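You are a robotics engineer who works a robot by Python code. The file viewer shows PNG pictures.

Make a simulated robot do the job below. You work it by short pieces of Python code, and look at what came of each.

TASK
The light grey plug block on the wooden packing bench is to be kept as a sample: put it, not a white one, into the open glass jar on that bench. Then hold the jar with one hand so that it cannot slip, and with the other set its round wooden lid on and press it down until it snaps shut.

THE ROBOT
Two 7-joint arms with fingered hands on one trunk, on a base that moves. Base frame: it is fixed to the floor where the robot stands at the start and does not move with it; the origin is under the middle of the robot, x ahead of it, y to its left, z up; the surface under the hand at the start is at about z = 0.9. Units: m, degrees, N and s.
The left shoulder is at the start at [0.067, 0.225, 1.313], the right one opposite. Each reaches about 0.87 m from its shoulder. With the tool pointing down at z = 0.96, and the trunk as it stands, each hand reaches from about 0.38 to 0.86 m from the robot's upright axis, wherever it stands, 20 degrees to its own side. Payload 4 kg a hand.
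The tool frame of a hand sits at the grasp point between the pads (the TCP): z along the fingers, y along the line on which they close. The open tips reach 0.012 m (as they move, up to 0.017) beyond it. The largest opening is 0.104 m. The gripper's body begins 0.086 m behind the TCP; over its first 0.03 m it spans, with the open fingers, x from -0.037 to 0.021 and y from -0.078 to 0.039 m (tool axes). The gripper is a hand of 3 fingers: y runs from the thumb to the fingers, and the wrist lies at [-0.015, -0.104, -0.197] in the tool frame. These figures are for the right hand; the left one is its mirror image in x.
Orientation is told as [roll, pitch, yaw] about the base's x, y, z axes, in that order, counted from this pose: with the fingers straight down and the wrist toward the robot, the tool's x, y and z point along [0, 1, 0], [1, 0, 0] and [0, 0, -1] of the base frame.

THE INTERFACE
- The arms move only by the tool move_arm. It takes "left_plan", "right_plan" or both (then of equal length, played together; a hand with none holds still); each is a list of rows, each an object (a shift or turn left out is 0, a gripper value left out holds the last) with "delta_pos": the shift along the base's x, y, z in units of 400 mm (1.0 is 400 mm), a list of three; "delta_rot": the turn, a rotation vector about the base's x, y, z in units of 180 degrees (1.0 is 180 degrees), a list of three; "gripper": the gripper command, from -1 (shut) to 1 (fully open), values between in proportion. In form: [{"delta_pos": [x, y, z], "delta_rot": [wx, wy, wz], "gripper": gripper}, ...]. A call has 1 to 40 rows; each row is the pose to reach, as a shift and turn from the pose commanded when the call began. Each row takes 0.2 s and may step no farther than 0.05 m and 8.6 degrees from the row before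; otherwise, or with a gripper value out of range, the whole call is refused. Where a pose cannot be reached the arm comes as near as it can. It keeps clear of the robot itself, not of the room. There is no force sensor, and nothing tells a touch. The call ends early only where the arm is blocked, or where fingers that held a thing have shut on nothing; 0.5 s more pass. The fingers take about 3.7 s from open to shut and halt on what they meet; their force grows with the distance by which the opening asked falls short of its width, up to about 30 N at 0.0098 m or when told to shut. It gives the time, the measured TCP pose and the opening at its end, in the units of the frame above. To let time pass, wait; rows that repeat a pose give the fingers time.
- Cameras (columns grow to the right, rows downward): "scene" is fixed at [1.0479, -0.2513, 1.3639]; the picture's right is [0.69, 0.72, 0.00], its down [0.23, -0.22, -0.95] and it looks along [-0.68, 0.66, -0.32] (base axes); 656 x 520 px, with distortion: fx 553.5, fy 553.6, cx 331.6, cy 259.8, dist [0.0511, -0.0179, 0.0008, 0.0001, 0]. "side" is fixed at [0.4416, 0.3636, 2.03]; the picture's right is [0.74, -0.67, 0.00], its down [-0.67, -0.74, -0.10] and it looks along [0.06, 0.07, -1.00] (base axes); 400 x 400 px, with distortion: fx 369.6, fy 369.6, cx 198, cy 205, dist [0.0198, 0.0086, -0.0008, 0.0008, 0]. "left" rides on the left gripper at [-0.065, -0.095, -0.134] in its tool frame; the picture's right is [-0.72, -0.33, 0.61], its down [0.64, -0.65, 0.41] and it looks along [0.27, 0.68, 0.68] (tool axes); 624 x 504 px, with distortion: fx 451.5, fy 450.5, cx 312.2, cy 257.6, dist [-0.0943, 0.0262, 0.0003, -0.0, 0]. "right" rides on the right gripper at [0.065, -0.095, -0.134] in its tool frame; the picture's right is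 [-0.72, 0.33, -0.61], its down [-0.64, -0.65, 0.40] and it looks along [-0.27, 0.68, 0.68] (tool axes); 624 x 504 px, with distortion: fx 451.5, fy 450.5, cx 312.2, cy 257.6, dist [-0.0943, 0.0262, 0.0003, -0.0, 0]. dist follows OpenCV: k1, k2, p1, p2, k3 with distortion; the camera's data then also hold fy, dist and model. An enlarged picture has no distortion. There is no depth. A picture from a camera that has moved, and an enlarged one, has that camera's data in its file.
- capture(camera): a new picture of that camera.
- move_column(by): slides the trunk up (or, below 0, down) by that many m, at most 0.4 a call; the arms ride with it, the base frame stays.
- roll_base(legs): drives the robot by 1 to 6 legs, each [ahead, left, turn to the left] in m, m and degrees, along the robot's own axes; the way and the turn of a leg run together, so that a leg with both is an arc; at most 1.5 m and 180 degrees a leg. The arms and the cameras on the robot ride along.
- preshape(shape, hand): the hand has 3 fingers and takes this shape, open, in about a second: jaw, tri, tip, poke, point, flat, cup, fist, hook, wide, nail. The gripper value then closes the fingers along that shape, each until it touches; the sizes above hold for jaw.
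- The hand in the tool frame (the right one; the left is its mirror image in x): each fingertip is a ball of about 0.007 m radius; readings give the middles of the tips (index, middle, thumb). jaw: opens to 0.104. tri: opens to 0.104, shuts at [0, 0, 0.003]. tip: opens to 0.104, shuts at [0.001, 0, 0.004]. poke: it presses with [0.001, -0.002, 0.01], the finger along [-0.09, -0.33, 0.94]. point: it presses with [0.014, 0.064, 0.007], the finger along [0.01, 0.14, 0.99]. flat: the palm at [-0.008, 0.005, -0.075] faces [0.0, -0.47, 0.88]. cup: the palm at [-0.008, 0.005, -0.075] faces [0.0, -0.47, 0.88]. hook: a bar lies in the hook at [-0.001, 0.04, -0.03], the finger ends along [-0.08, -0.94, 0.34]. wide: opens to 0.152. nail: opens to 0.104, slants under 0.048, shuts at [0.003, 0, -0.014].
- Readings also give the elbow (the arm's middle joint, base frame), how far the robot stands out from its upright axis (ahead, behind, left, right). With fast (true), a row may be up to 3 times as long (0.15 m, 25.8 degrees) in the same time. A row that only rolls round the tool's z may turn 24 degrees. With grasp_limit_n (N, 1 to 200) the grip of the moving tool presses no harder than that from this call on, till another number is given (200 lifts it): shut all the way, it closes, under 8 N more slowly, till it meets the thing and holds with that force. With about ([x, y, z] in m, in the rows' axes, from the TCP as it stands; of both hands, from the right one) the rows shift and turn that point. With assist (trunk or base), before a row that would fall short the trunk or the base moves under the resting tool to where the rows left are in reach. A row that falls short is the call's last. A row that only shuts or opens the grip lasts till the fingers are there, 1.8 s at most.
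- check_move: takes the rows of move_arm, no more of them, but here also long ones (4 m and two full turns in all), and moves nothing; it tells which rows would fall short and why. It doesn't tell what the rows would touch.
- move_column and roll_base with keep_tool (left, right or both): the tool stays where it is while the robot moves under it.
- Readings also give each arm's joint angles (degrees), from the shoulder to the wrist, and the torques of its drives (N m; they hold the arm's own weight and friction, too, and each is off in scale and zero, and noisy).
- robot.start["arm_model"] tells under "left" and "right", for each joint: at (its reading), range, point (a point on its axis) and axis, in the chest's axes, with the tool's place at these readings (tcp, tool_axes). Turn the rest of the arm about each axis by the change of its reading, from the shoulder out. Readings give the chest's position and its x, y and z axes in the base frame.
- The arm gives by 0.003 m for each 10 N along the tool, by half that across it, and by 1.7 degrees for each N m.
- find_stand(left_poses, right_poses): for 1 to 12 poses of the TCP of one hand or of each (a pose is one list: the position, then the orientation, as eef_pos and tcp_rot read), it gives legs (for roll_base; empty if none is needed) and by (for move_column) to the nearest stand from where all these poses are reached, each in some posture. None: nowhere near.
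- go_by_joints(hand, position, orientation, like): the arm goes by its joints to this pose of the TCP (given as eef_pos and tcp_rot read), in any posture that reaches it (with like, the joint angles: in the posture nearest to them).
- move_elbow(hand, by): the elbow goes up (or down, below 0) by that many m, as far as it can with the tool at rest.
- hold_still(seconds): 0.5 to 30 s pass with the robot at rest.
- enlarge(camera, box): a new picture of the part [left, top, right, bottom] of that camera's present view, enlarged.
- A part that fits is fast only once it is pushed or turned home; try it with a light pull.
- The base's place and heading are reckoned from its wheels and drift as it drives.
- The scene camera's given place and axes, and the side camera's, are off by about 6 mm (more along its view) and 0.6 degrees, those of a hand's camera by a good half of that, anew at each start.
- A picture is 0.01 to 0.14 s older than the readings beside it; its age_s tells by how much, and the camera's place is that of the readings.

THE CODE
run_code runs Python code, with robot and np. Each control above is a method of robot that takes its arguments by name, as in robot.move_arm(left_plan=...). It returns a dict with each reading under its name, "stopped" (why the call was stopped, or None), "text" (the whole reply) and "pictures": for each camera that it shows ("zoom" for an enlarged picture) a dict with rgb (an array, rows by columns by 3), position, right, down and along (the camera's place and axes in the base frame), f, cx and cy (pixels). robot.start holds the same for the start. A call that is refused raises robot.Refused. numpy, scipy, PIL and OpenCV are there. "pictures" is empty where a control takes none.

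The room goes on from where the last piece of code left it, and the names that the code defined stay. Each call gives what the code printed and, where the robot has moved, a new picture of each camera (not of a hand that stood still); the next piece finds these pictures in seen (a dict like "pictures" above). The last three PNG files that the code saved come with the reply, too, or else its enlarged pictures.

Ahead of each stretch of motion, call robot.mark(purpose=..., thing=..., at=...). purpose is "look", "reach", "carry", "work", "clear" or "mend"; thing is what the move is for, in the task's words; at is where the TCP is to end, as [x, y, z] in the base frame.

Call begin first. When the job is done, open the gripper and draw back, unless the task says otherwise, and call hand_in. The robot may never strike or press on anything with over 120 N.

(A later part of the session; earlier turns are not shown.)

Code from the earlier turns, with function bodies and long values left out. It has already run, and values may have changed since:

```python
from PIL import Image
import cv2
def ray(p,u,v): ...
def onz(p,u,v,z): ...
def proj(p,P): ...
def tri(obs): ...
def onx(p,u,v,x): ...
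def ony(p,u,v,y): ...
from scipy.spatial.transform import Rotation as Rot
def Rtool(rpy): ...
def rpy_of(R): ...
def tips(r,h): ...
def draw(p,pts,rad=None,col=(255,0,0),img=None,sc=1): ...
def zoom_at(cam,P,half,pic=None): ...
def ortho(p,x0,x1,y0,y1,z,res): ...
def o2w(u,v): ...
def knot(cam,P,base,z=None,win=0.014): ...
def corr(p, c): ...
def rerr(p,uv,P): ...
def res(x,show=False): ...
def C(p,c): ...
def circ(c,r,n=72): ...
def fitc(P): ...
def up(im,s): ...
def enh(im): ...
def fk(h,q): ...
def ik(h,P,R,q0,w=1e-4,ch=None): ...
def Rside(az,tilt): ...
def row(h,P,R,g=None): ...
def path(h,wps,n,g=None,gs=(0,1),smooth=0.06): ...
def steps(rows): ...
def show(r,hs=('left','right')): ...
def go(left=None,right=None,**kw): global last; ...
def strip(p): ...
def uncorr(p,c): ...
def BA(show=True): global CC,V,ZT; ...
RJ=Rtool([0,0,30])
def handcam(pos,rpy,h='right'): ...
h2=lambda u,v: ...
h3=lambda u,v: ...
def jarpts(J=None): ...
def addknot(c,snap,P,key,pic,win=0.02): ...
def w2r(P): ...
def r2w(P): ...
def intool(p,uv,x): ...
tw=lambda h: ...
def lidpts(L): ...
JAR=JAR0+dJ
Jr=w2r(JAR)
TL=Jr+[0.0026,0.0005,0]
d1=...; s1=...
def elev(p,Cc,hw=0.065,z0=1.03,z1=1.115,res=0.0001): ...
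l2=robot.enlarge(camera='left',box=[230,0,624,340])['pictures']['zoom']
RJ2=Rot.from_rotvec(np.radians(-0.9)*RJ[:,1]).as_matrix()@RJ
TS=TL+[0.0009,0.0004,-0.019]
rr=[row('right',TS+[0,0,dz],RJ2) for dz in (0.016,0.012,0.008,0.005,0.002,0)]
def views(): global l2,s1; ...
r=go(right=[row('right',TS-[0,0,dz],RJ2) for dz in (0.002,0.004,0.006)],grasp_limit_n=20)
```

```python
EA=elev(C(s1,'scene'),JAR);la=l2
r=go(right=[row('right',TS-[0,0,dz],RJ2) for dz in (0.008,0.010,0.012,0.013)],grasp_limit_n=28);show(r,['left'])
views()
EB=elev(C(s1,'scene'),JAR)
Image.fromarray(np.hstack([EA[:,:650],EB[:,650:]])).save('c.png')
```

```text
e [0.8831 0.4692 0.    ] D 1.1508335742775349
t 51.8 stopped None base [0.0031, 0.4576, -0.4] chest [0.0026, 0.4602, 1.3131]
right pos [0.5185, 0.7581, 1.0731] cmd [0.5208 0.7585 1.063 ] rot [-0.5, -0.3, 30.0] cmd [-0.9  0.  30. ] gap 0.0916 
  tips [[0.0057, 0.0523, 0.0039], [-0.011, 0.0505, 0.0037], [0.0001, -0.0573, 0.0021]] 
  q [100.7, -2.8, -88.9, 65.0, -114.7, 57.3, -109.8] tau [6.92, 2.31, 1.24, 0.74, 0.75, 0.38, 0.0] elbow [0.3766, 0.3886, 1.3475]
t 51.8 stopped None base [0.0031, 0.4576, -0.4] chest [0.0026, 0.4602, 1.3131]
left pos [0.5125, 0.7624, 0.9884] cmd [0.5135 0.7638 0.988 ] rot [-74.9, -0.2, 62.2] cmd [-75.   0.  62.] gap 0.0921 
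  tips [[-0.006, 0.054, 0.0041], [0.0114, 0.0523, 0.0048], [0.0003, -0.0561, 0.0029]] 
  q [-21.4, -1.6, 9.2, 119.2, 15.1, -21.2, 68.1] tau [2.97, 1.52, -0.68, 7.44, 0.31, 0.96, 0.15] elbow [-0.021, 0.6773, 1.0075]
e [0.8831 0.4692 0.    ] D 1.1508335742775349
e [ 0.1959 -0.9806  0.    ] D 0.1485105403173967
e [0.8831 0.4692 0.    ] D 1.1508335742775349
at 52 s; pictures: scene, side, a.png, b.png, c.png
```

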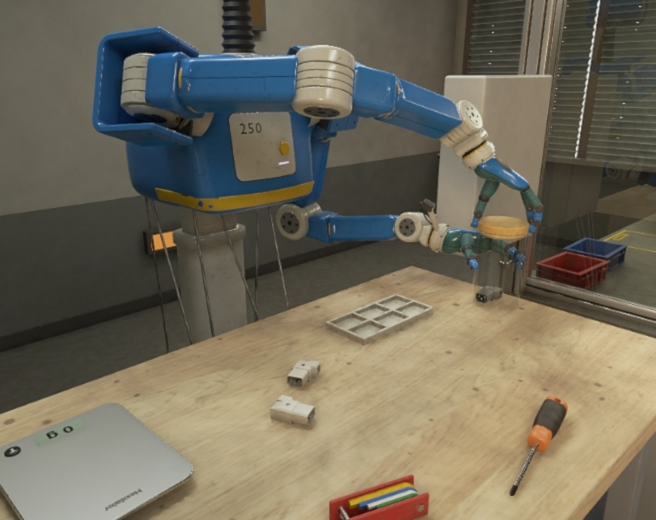

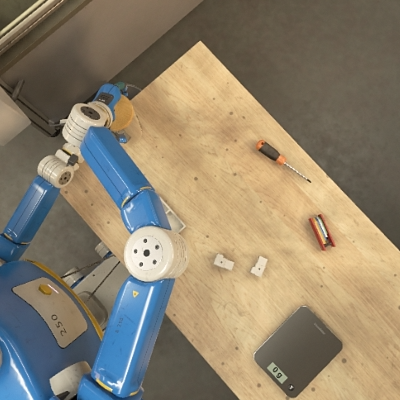

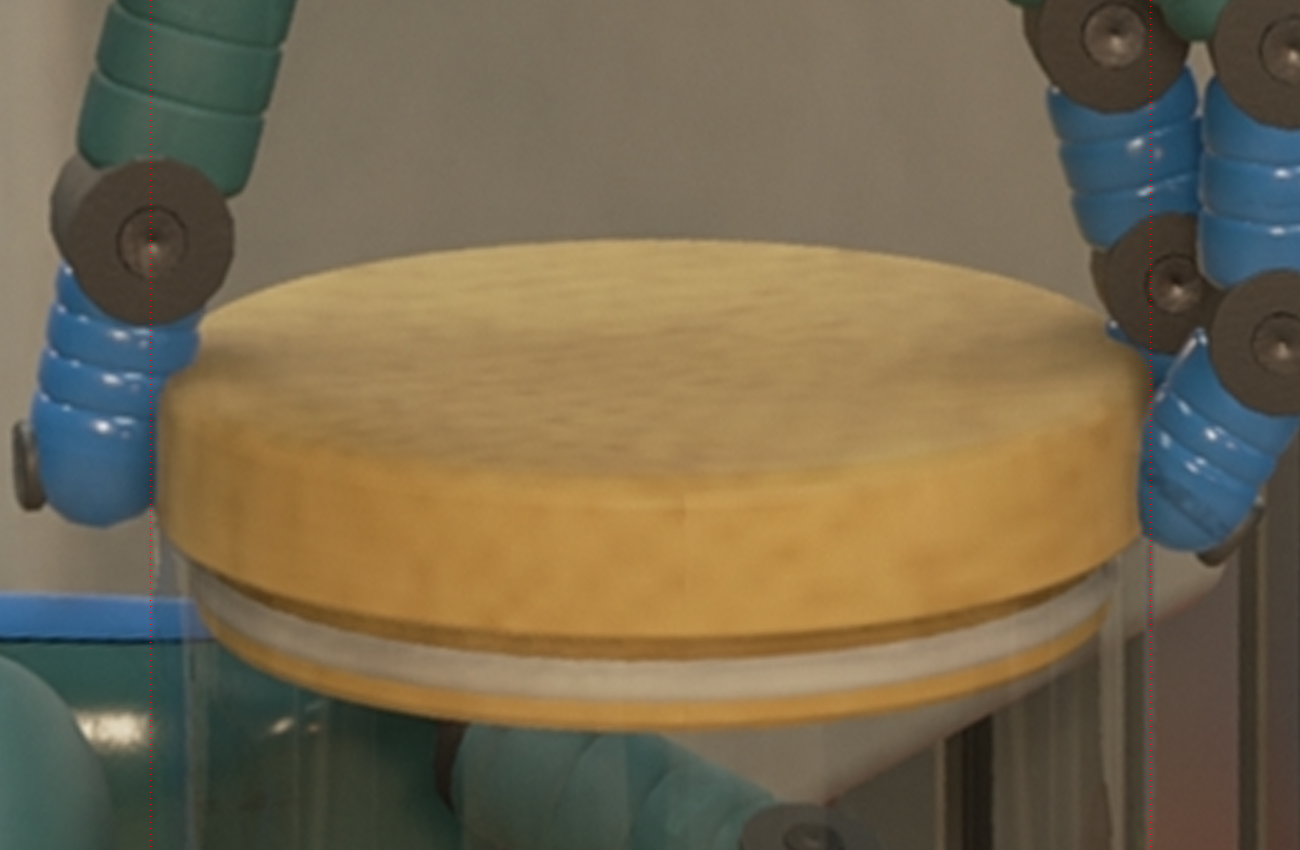

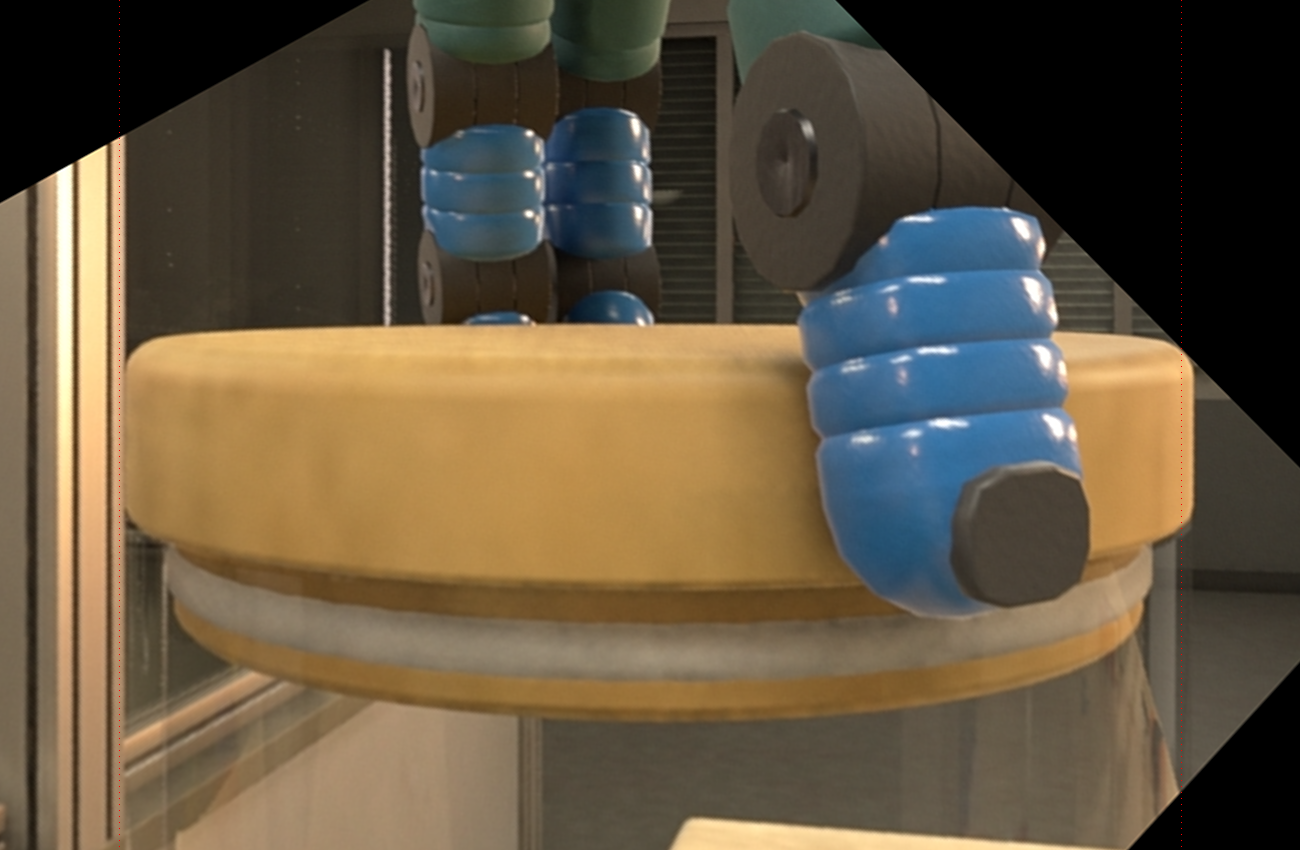

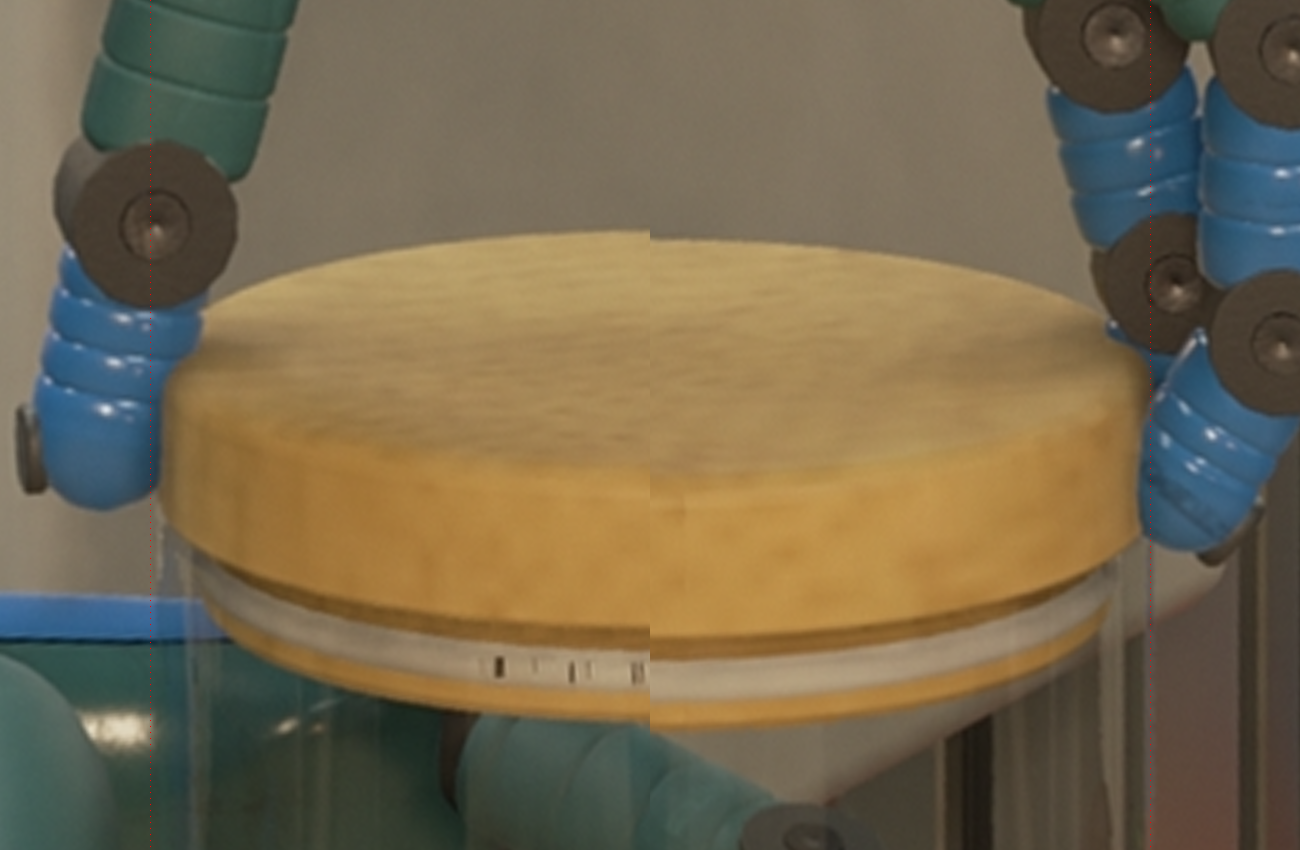

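```python
lb=l2;jb0=robot.enlarge(camera='scene',box=[445,235,555,322])['pictures']['zoom']
robot.mark(purpose='work',thing='round wooden lid',at=TS.tolist())
r=go(right=[row('right',TS-[0,0,dz],RJ2) for dz in (0.008,0.004,0.0015,-0.0003)]);show(r,['left'])
views()
jb1=robot.enlarge(camera='scene',box=[445,235,555,322])['pictures']['zoom']
EC=elev(C(s1,'scene'),JAR)
Image.fromarray(np.hstack([EB[:,:650],EC[:,650:]])).save('a.png')
Image.fromarray(np.hstack([jb0['rgb'],jb1['rgb']])).save('c.png')
def sh(a,b): 
    a=cv2.cvtColor(a,cv2.COLOR_RGB2GRAY).astype(np.float32);b=cv2.cvtColor(b,cv2.COLOR_RGB2GRAY).astype(np.float32)
    return cv2.findTransformECC(a,b,np.eye(2,3,dtype=np.float32),cv2.MOTION_TRANSLATION)[1][:,2]
print('plug shift px',sh(jb0['rgb'][280:410,190:360],jb1['rgb'][280:410,190:360]),'mm/px',1.2/jb0['f']*1000)
print('lid shift 0.1mm',sh(EB[200:720,350:950],EC[200:720,350:950]))
```

```text
t 52.7 stopped None base [0.003, 0.4576, -0.4] chest [0.004, 0.4611, 1.3127]
right pos [0.52, 0.7587, 1.0755] cmd [0.5208 0.7585 1.0763] rot [-0.6, 0.0, 29.9] cmd [-0.9  0.  30. ] gap 0.0917 
  tips [[0.0057, 0.0523, 0.0039], [-0.011, 0.0505, 0.0037], [0.0001, -0.0573, 0.0021]] 
  q [101.1, -2.4, -88.8, 65.7, -114.3, 57.7, -109.8] tau [16.66, 7.97, 8.18, -0.88, -0.56, -0.25, 0.24] elbow [0.3776, 0.3856, 1.3538]
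t 52.7 stopped None base [0.003, 0.4576, -0.4] chest [0.004, 0.4611, 1.3127]
left pos [0.5129, 0.7627, 0.9883] cmd [0.5135 0.7638 0.988 ] rot [-74.8, -0.1, 62.2] cmd [-75.   0.  62.] gap 0.0918 
  tips [[-0.006, 0.054, 0.0041], [0.0114, 0.0523, 0.0048], [-0.0001, -0.0556, 0.0018]] 
  q [-21.7, -1.7, 9.1, 119.7, 15.0, -21.4, 68.1] tau [2.1, 1.16, 0.56, 6.69, -0.1, 0.83, 0.15] elbow [-0.0219, 0.6772, 1.0071]
e [0.8831 0.4692 0.    ] D 1.1508335742775349
e [ 0.1933 -0.9811  0.    ] D 0.14792446735561884
e [0.8831 0.4692 0.    ] D 1.1508335742775349
plug shift px [ 0.2628 -0.1447] mm/px 0.3612281757977122
lid shift 0.1mm [ 0.4614 -0.9363]
at 53 s; pictures: scene, side, b.png, a.png, c.png
```

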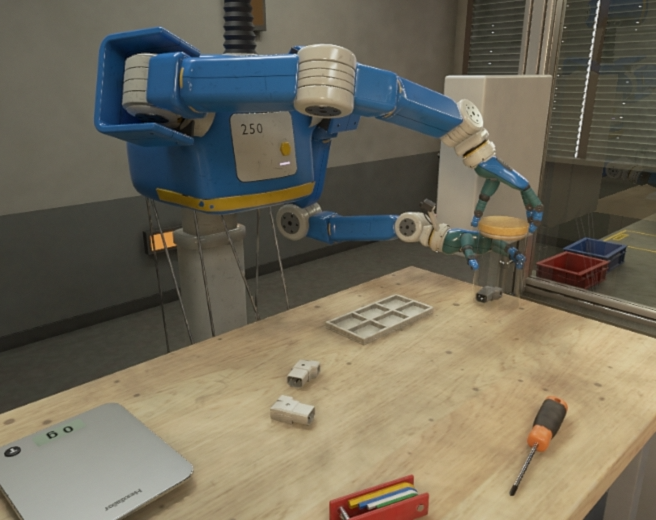

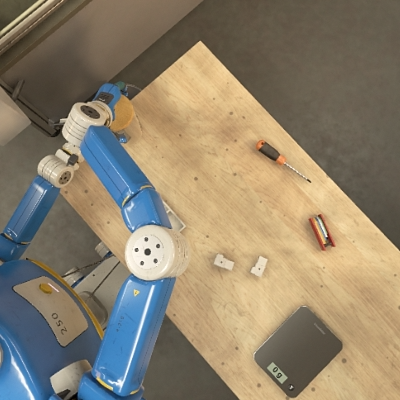

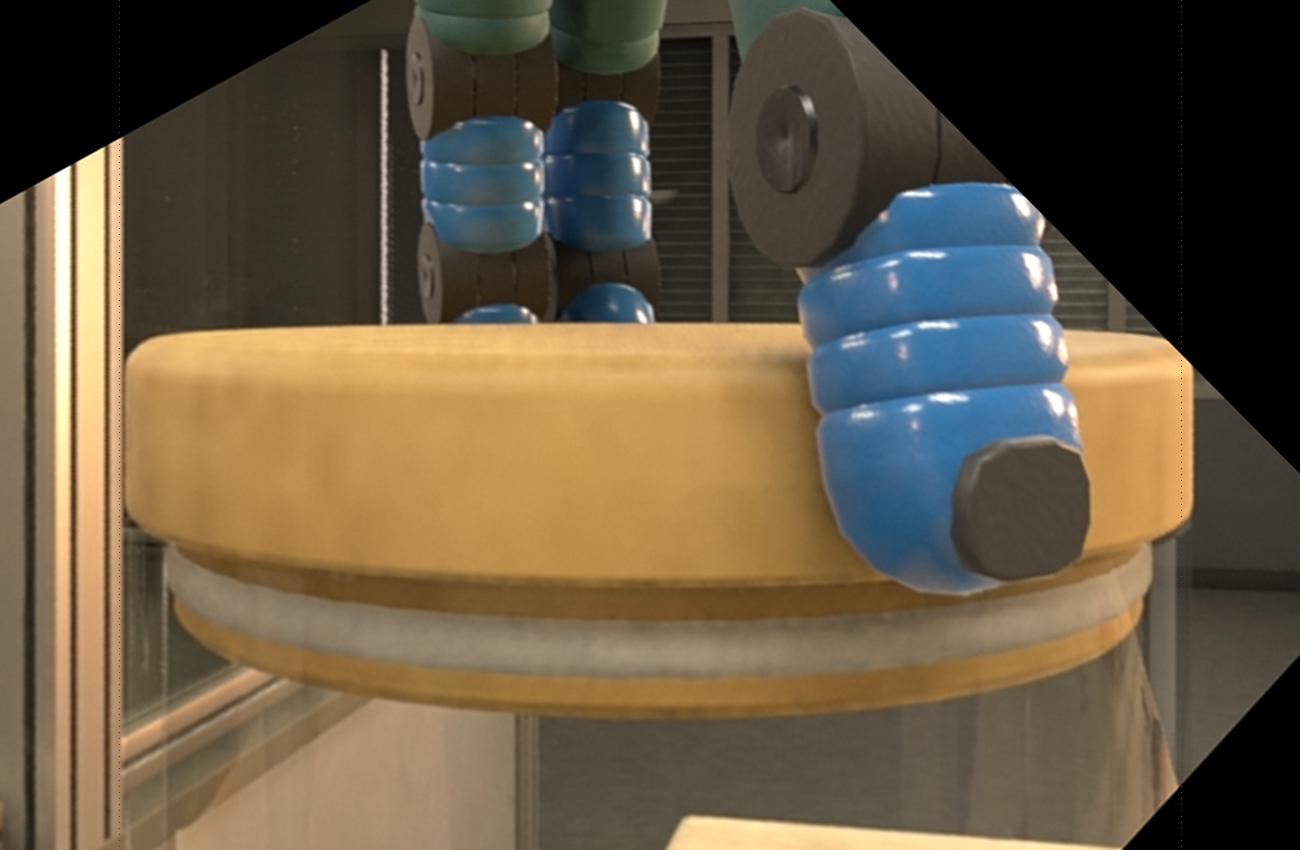

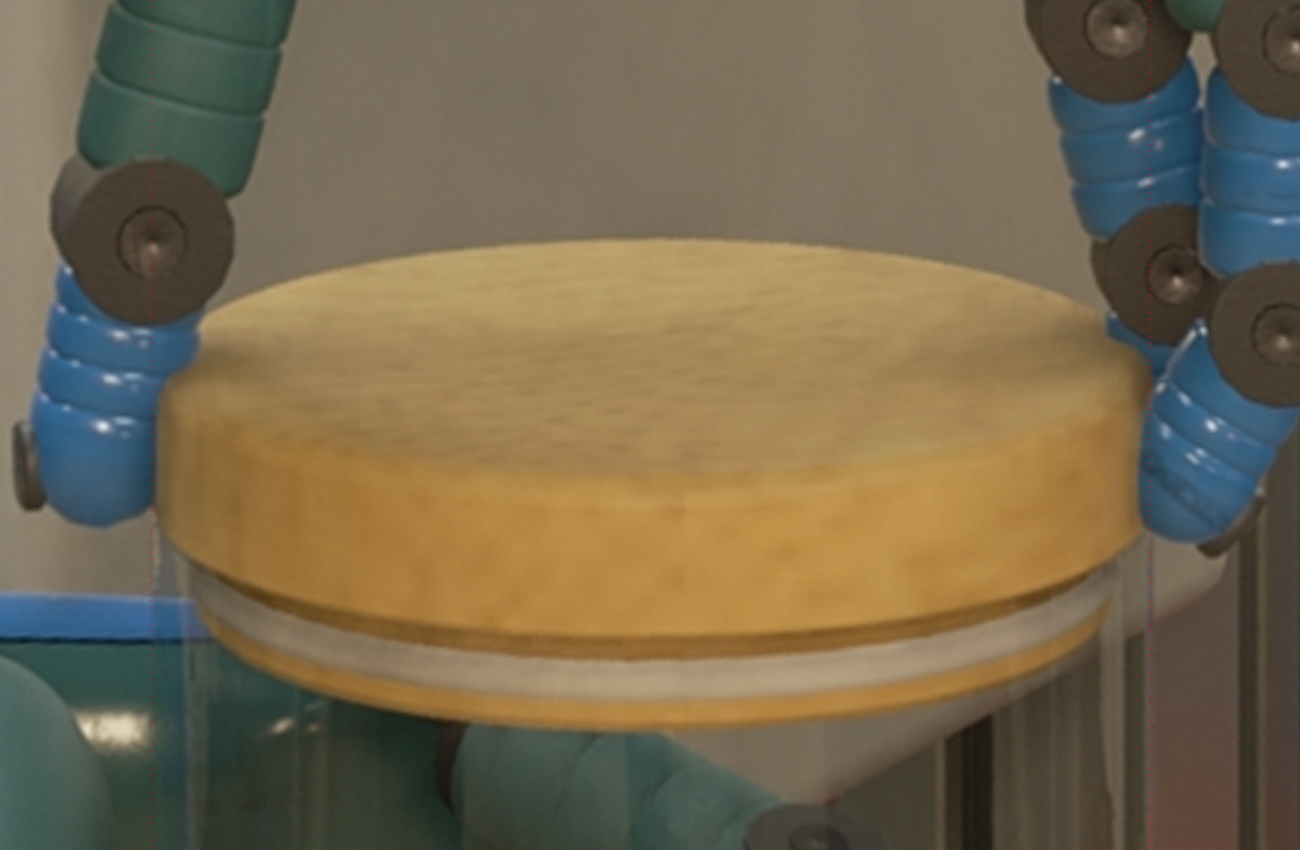

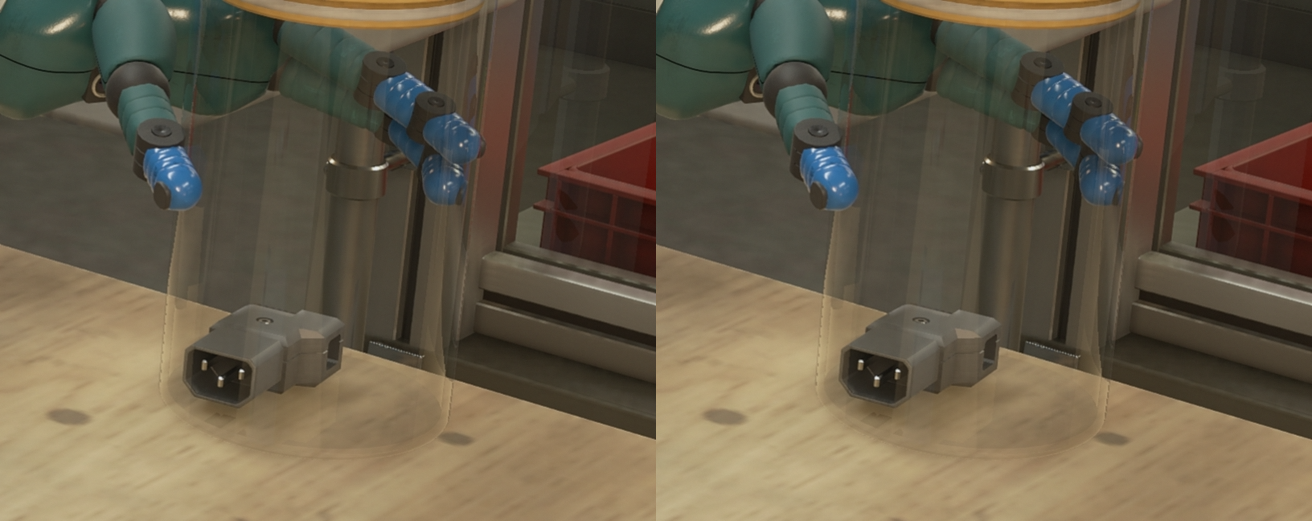

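```python
r=go(right=[row('right',TS+[0,0,0.0023],RJ2)]);show(r,['left'])
views()
jb1=robot.enlarge(camera='scene',box=[445,235,555,322])['pictures']['zoom']
ED=elev(C(s1,'scene'),JAR)
Image.fromarray(np.hstack([EB[:,:650],ED[:,650:]])).save('a.png')
print('plug shift mm',sh(jb0['rgb'][280:410,190:360],jb1['rgb'][280:410,190:360])*0.36)
print('lid shift mm',sh(EB[200:720,350:950],ED[200:720,350:950])*.1)
```

```text
t 53.4 stopped None base [0.0031, 0.4576, -0.4] chest [0.0038, 0.4607, 1.3128]
right pos [0.5204, 0.7587, 1.0785] cmd [0.5208 0.7585 1.0783] rot [-0.5, -0.1, 29.9] cmd [-0.9  0.  30. ] gap 0.0916 
  tips [[0.0057, 0.0523, 0.0039], [-0.011, 0.0505, 0.0037], [0.0001, -0.0573, 0.0021]] 
  q [101.4, -2.1, -88.6, 65.9, -114.2, 57.8, -109.9] tau [15.28, 6.54, 7.01, -0.99, -0.53, -0.29, 0.28] elbow [0.38, 0.384, 1.3546]
t 53.4 stopped None base [0.0031, 0.4576, -0.4] chest [0.0038, 0.4607, 1.3128]
left pos [0.513, 0.7627, 0.9884] cmd [0.5135 0.7638 0.988 ] rot [-74.9, -0.2, 62.1] cmd [-75.   0.  62.] gap 0.0923 
  tips [[-0.006, 0.054, 0.0041], [0.0114, 0.0523, 0.0048], [-0.0001, -0.0556, 0.0018]] 
  q [-21.6, -1.7, 9.2, 119.6, 15.0, -21.4, 68.1] tau [2.56, 1.82, -0.03, 6.74, 0.1, 0.74, 0.15] elbow [-0.0177, 0.6768, 1.0102]
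e [0.8831 0.4692 0.    ] D 1.1508335742775349
e [ 0.1991 -0.98    0.    ] D 0.1486104515206757
e [0.8831 0.4692 0.    ] D 1.1508335742775349
plug shift mm [0.1767 0.0065]
lid shift mm [ 0.0007 -3.8779]
at 53 s; pictures: scene, right, side, b.png, a.png
```

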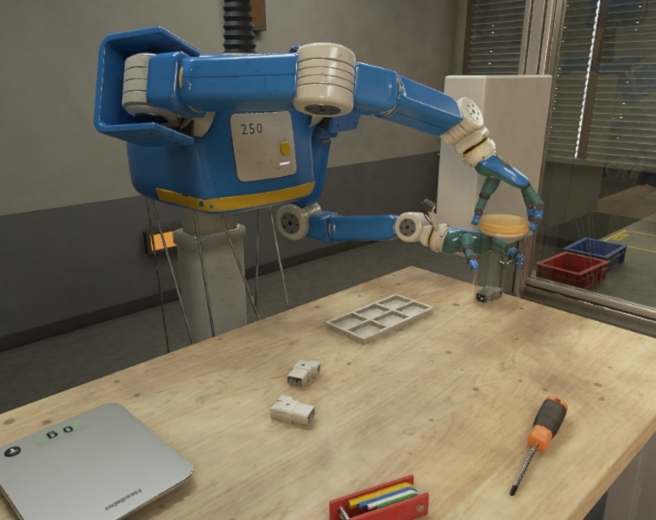

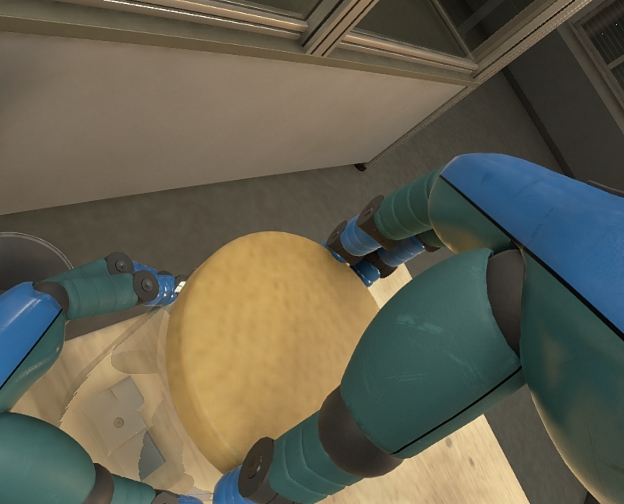

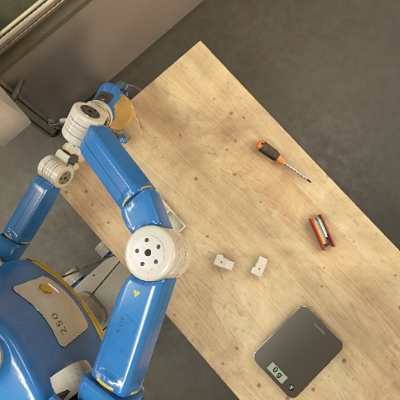

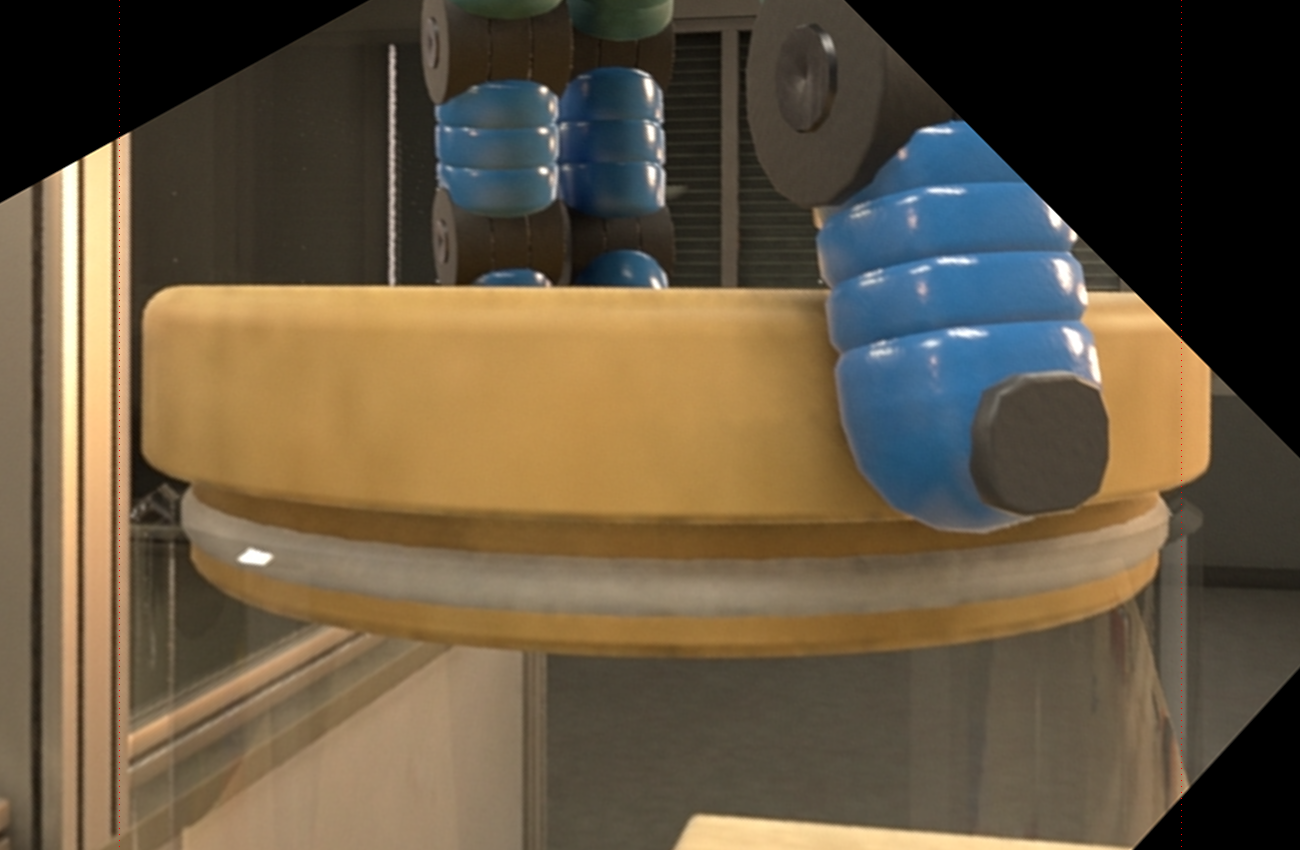

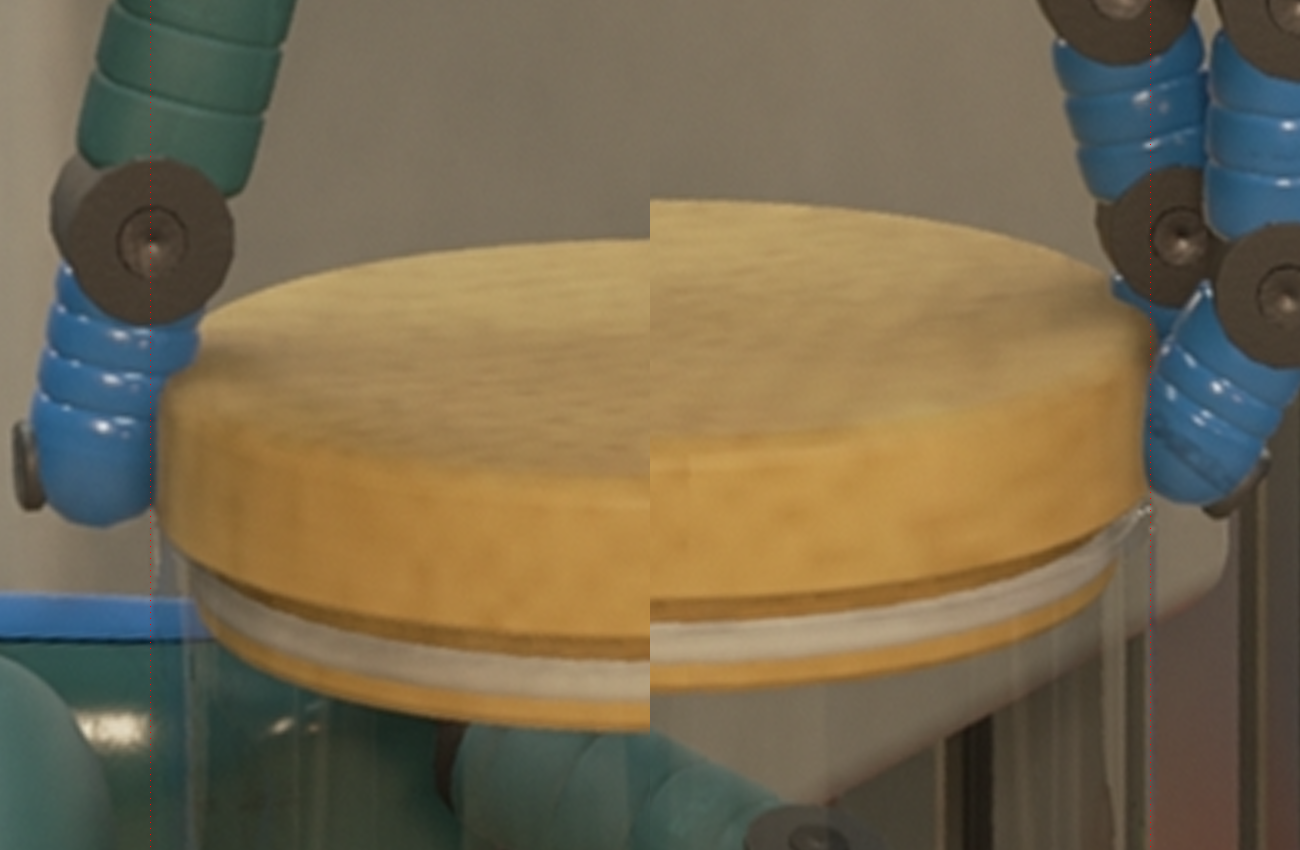

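```python
def jac(h,q):
    q=np.array(q,float);p0,R0_,_=fk(h,q);J=[]
    for i in range(7):
        d=q.copy();d[i]+=0.01;p,R_,_=fk(h,d);J.append(np.r_[p-p0,Rot.from_matrix(R_@R0_.T).as_rotvec()]/np.radians(.01))
    return np.array(J)
JT=jac('right',r['right_joint angles'])[:,:3]
free=np.mean([[15.1,7.84,7.06,-1.21,-0.52,-0.26,0.29],[14.9,6.69,6.58,-1.68,-0.46,-0.39,0.18],[15.28,6.54,7.01,-0.99,-0.53,-0.29,0.28]],0)
Wt=1/np.array([.4,.5,.3,.35,.08,.08,.06])
def force(tau): return np.linalg.lstsq(JT*Wt[:,None],(np.array(tau)-free)*Wt,rcond=None)[0].round(1)
for t in ([11.05,5.73,3.95,-0.43,0.06,-0.06,0.16],[6.92,2.31,1.24,0.74,0.75,0.38,0.0],[16.66,7.97,8.18,-0.88,-0.56,-0.25,0.24]): print(force(t))
robot.mark(purpose='mend',thing='round wooden lid',at=(TS+[0,0,.022]).tolist())
r=go(right=[row('right',TS+[0,0.0005,dz],RJ2) for dz in (0.006,0.012,0.018,0.022)]);show(r,['left'])
views()
Image.fromarray(enh(elev(C(l2,'left'),Jr))).save('b.png')
```

```text
[ 1.   1.  -9.6]
[  0.7   1.  -18.9]
[-1.9 -1.9  4.8]
t 54.6 stopped None base [0.0031, 0.4576, -0.4] chest [0.0031, 0.4609, 1.3146]
right pos [0.5185, 0.7575, 1.1006] cmd [0.5208 0.759  1.098 ] rot [-0.5, -0.1, 29.9] cmd [-0.9  0.  30. ] gap 0.0916 
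  tips [[0.0057, 0.0523, 0.0039], [-0.011, 0.0505, 0.0037], [0.0001, -0.0573, 0.0021]] 
  q [103.1, -1.2, -87.0, 66.4, -112.5, 59.1, -110.9] tau [15.45, 7.43, 7.3, -1.17, -0.39, -0.26, 0.17] elbow [0.3758, 0.3816, 1.3647]
t 54.6 stopped None base [0.0031, 0.4576, -0.4] chest [0.0031, 0.4609, 1.3146]
left pos [0.5124, 0.7624, 0.9887] cmd [0.5135 0.7638 0.988 ] rot [-74.9, -0.2, 62.3] cmd [-75.   0.  62.] gap 0.0941 
  tips [[-0.0069, 0.0547, 0.0043], [0.0114, 0.0523, 0.0048], [0.0006, -0.0572, 0.0021]] 
  q [-21.7, -1.7, 9.2, 119.6, 15.1, -21.4, 68.2] tau [2.89, 1.36, 0.47, 6.19, -0.16, 0.74, 0.11] elbow [-0.0177, 0.6768, 1.0102]
e [0.8831 0.4692 0.    ] D 1.1508335742775349
e [ 0.195  -0.9808  0.    ] D 0.1481789192985129
e [ 0.195  -0.9808  0.    ] D 0.1481789192985129
at 55 s; pictures: scene, right, side, a.png, b.png
```

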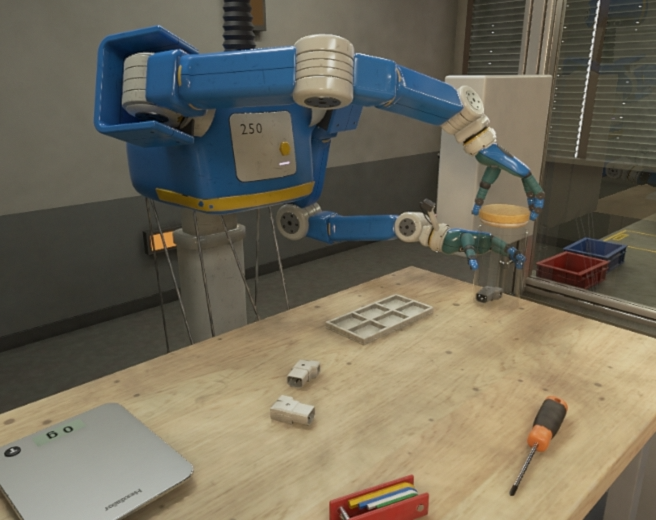

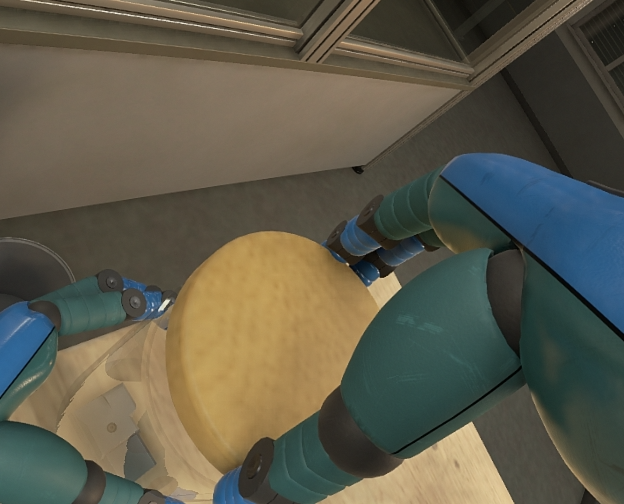

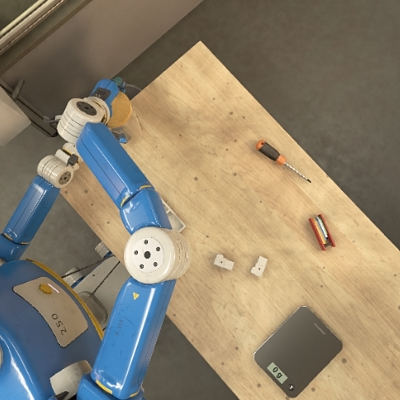

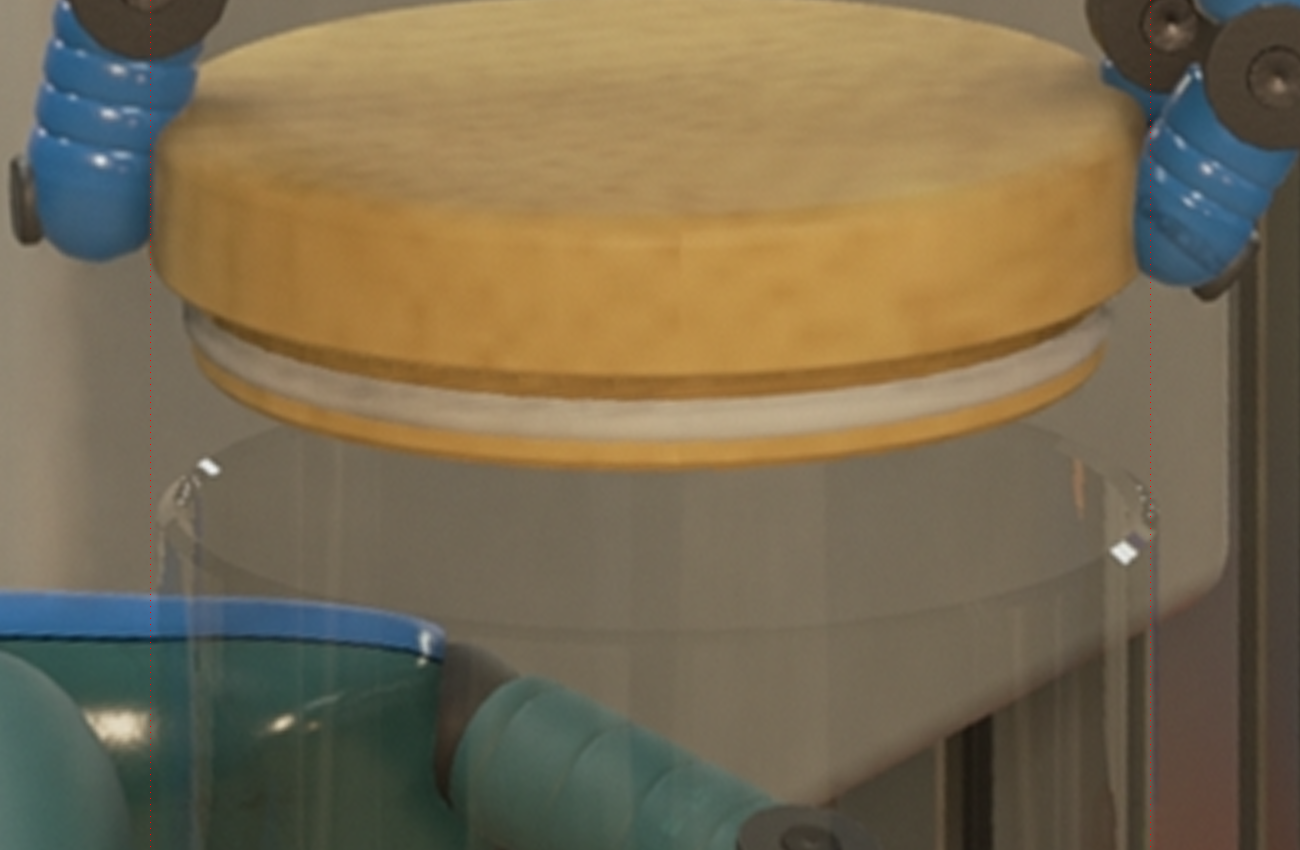

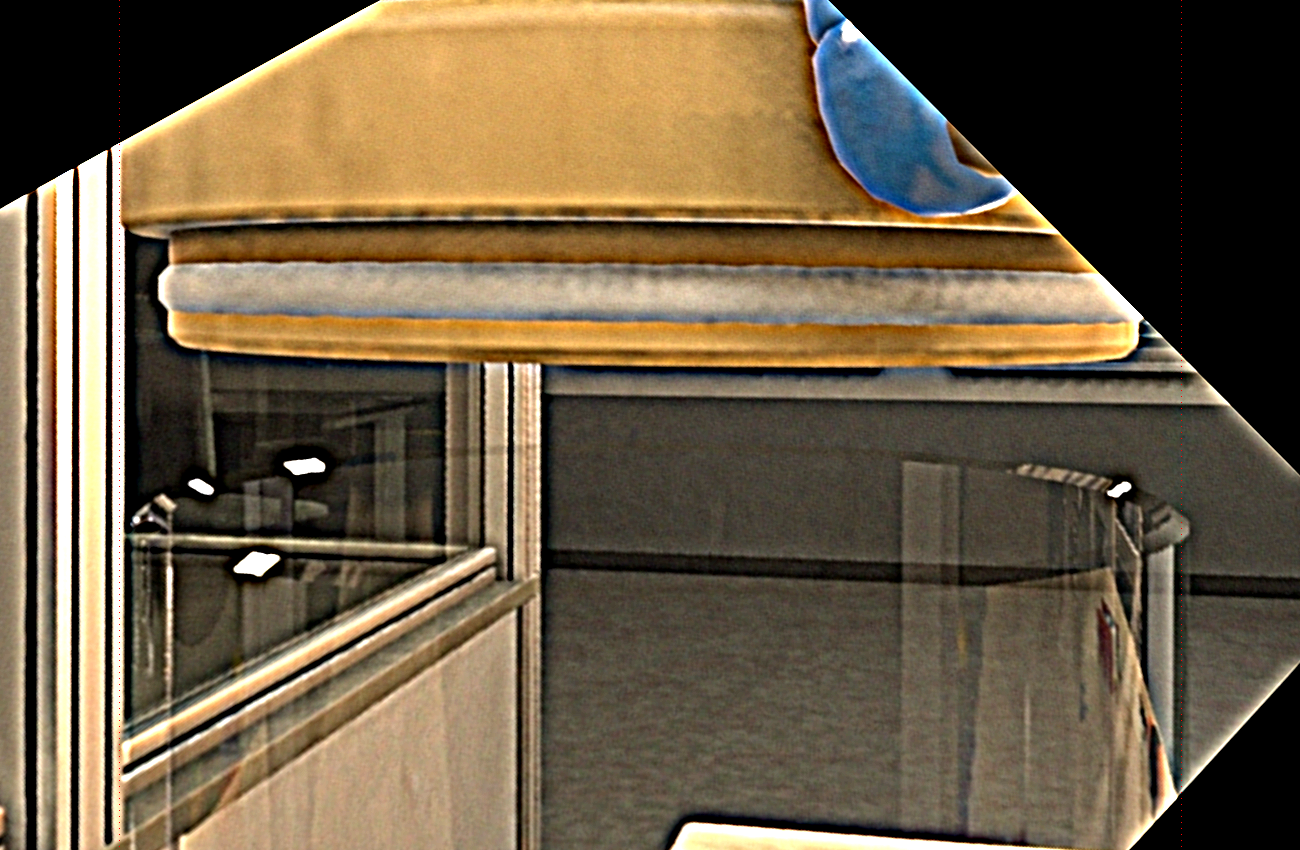

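```python
TS2=TS+[0.0008,0.0003,0]
robot.mark(purpose='work',thing='round wooden lid',at=(TS2-[0,0,.003]).tolist())
r=go(right=[row('right',TS2+[0,0,dz],RJ2) for dz in (0.018,0.013,0.008,0.004,0.0,-0.004,-0.008,-0.012,-0.016,-0.019,-0.022)]);show(r,['left'])
print('force',force(r['right_joint torques']))
views()
jb1=robot.enlarge(camera='scene',box=[445,235,555,322])['pictures']['zoom']
EE=elev(C(s1,'scene'),JAR)
Image.fromarray(np.hstack([EB[:,:650],EE[:,650:]])).save('c.png')
print('plug shift mm',sh(jb0['rgb'][280:410,190:360],jb1['rgb'][280:410,190:360])*0.36)
print('lid shift mm',sh(EB[200:720,350:950],EE[200:720,350:950])*.1)
```

```text
t 57.2 stopped None base [0.0031, 0.4576, -0.4] chest [-0.0001, 0.4581, 1.3141]
right pos [0.5199, 0.7573, 1.0713] cmd [0.5216 0.7588 1.054 ] rot [-0.4, -0.5, 29.9] cmd [-0.9  0.  30. ] gap 0.0914 
  tips [[0.0057, 0.051, 0.0035], [-0.0116, 0.0505, 0.0044], [-0.0012, -0.0573, 0.0021]] 
  q [100.6, -3.3, -89.3, 63.8, -114.4, 56.6, -110.2] tau [1.31, 0.18, -3.65, 1.16, 1.41, 0.99, -0.14] elbow [0.3753, 0.3915, 1.3481]
t 57.2 stopped None base [0.0031, 0.4576, -0.4] chest [-0.0001, 0.4581, 1.3141]
left pos [0.5118, 0.7603, 0.988] cmd [0.5135 0.7638 0.988 ] rot [-74.8, -0.4, 62.1] cmd [-75.   0.  62.] gap 0.0927 
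  tips [[-0.0059, 0.0549, 0.0032], [0.0112, 0.0529, 0.0039], [-0.0003, -0.0547, 0.0033]] 
  q [-21.2, -1.5, 9.3, 118.9, 15.2, -21.3, 68.2] tau [2.38, 1.38, -0.74, 8.24, 0.32, 1.0, 0.18] elbow [-0.0187, 0.6766, 1.0031]
force [  3.3   1.8 -33.3]
e [0.8831 0.4692 0.    ] D 1.1508335742775349
e [ 0.1991 -0.98    0.    ] D 0.15065082454400147
e [0.8831 0.4692 0.    ] D 1.1508335742775349
plug shift mm [0.427  0.1851]
lid shift mm [0.3333 0.0873]
at 57 s; pictures: scene, right, side, a.png, b.png, c.png
```

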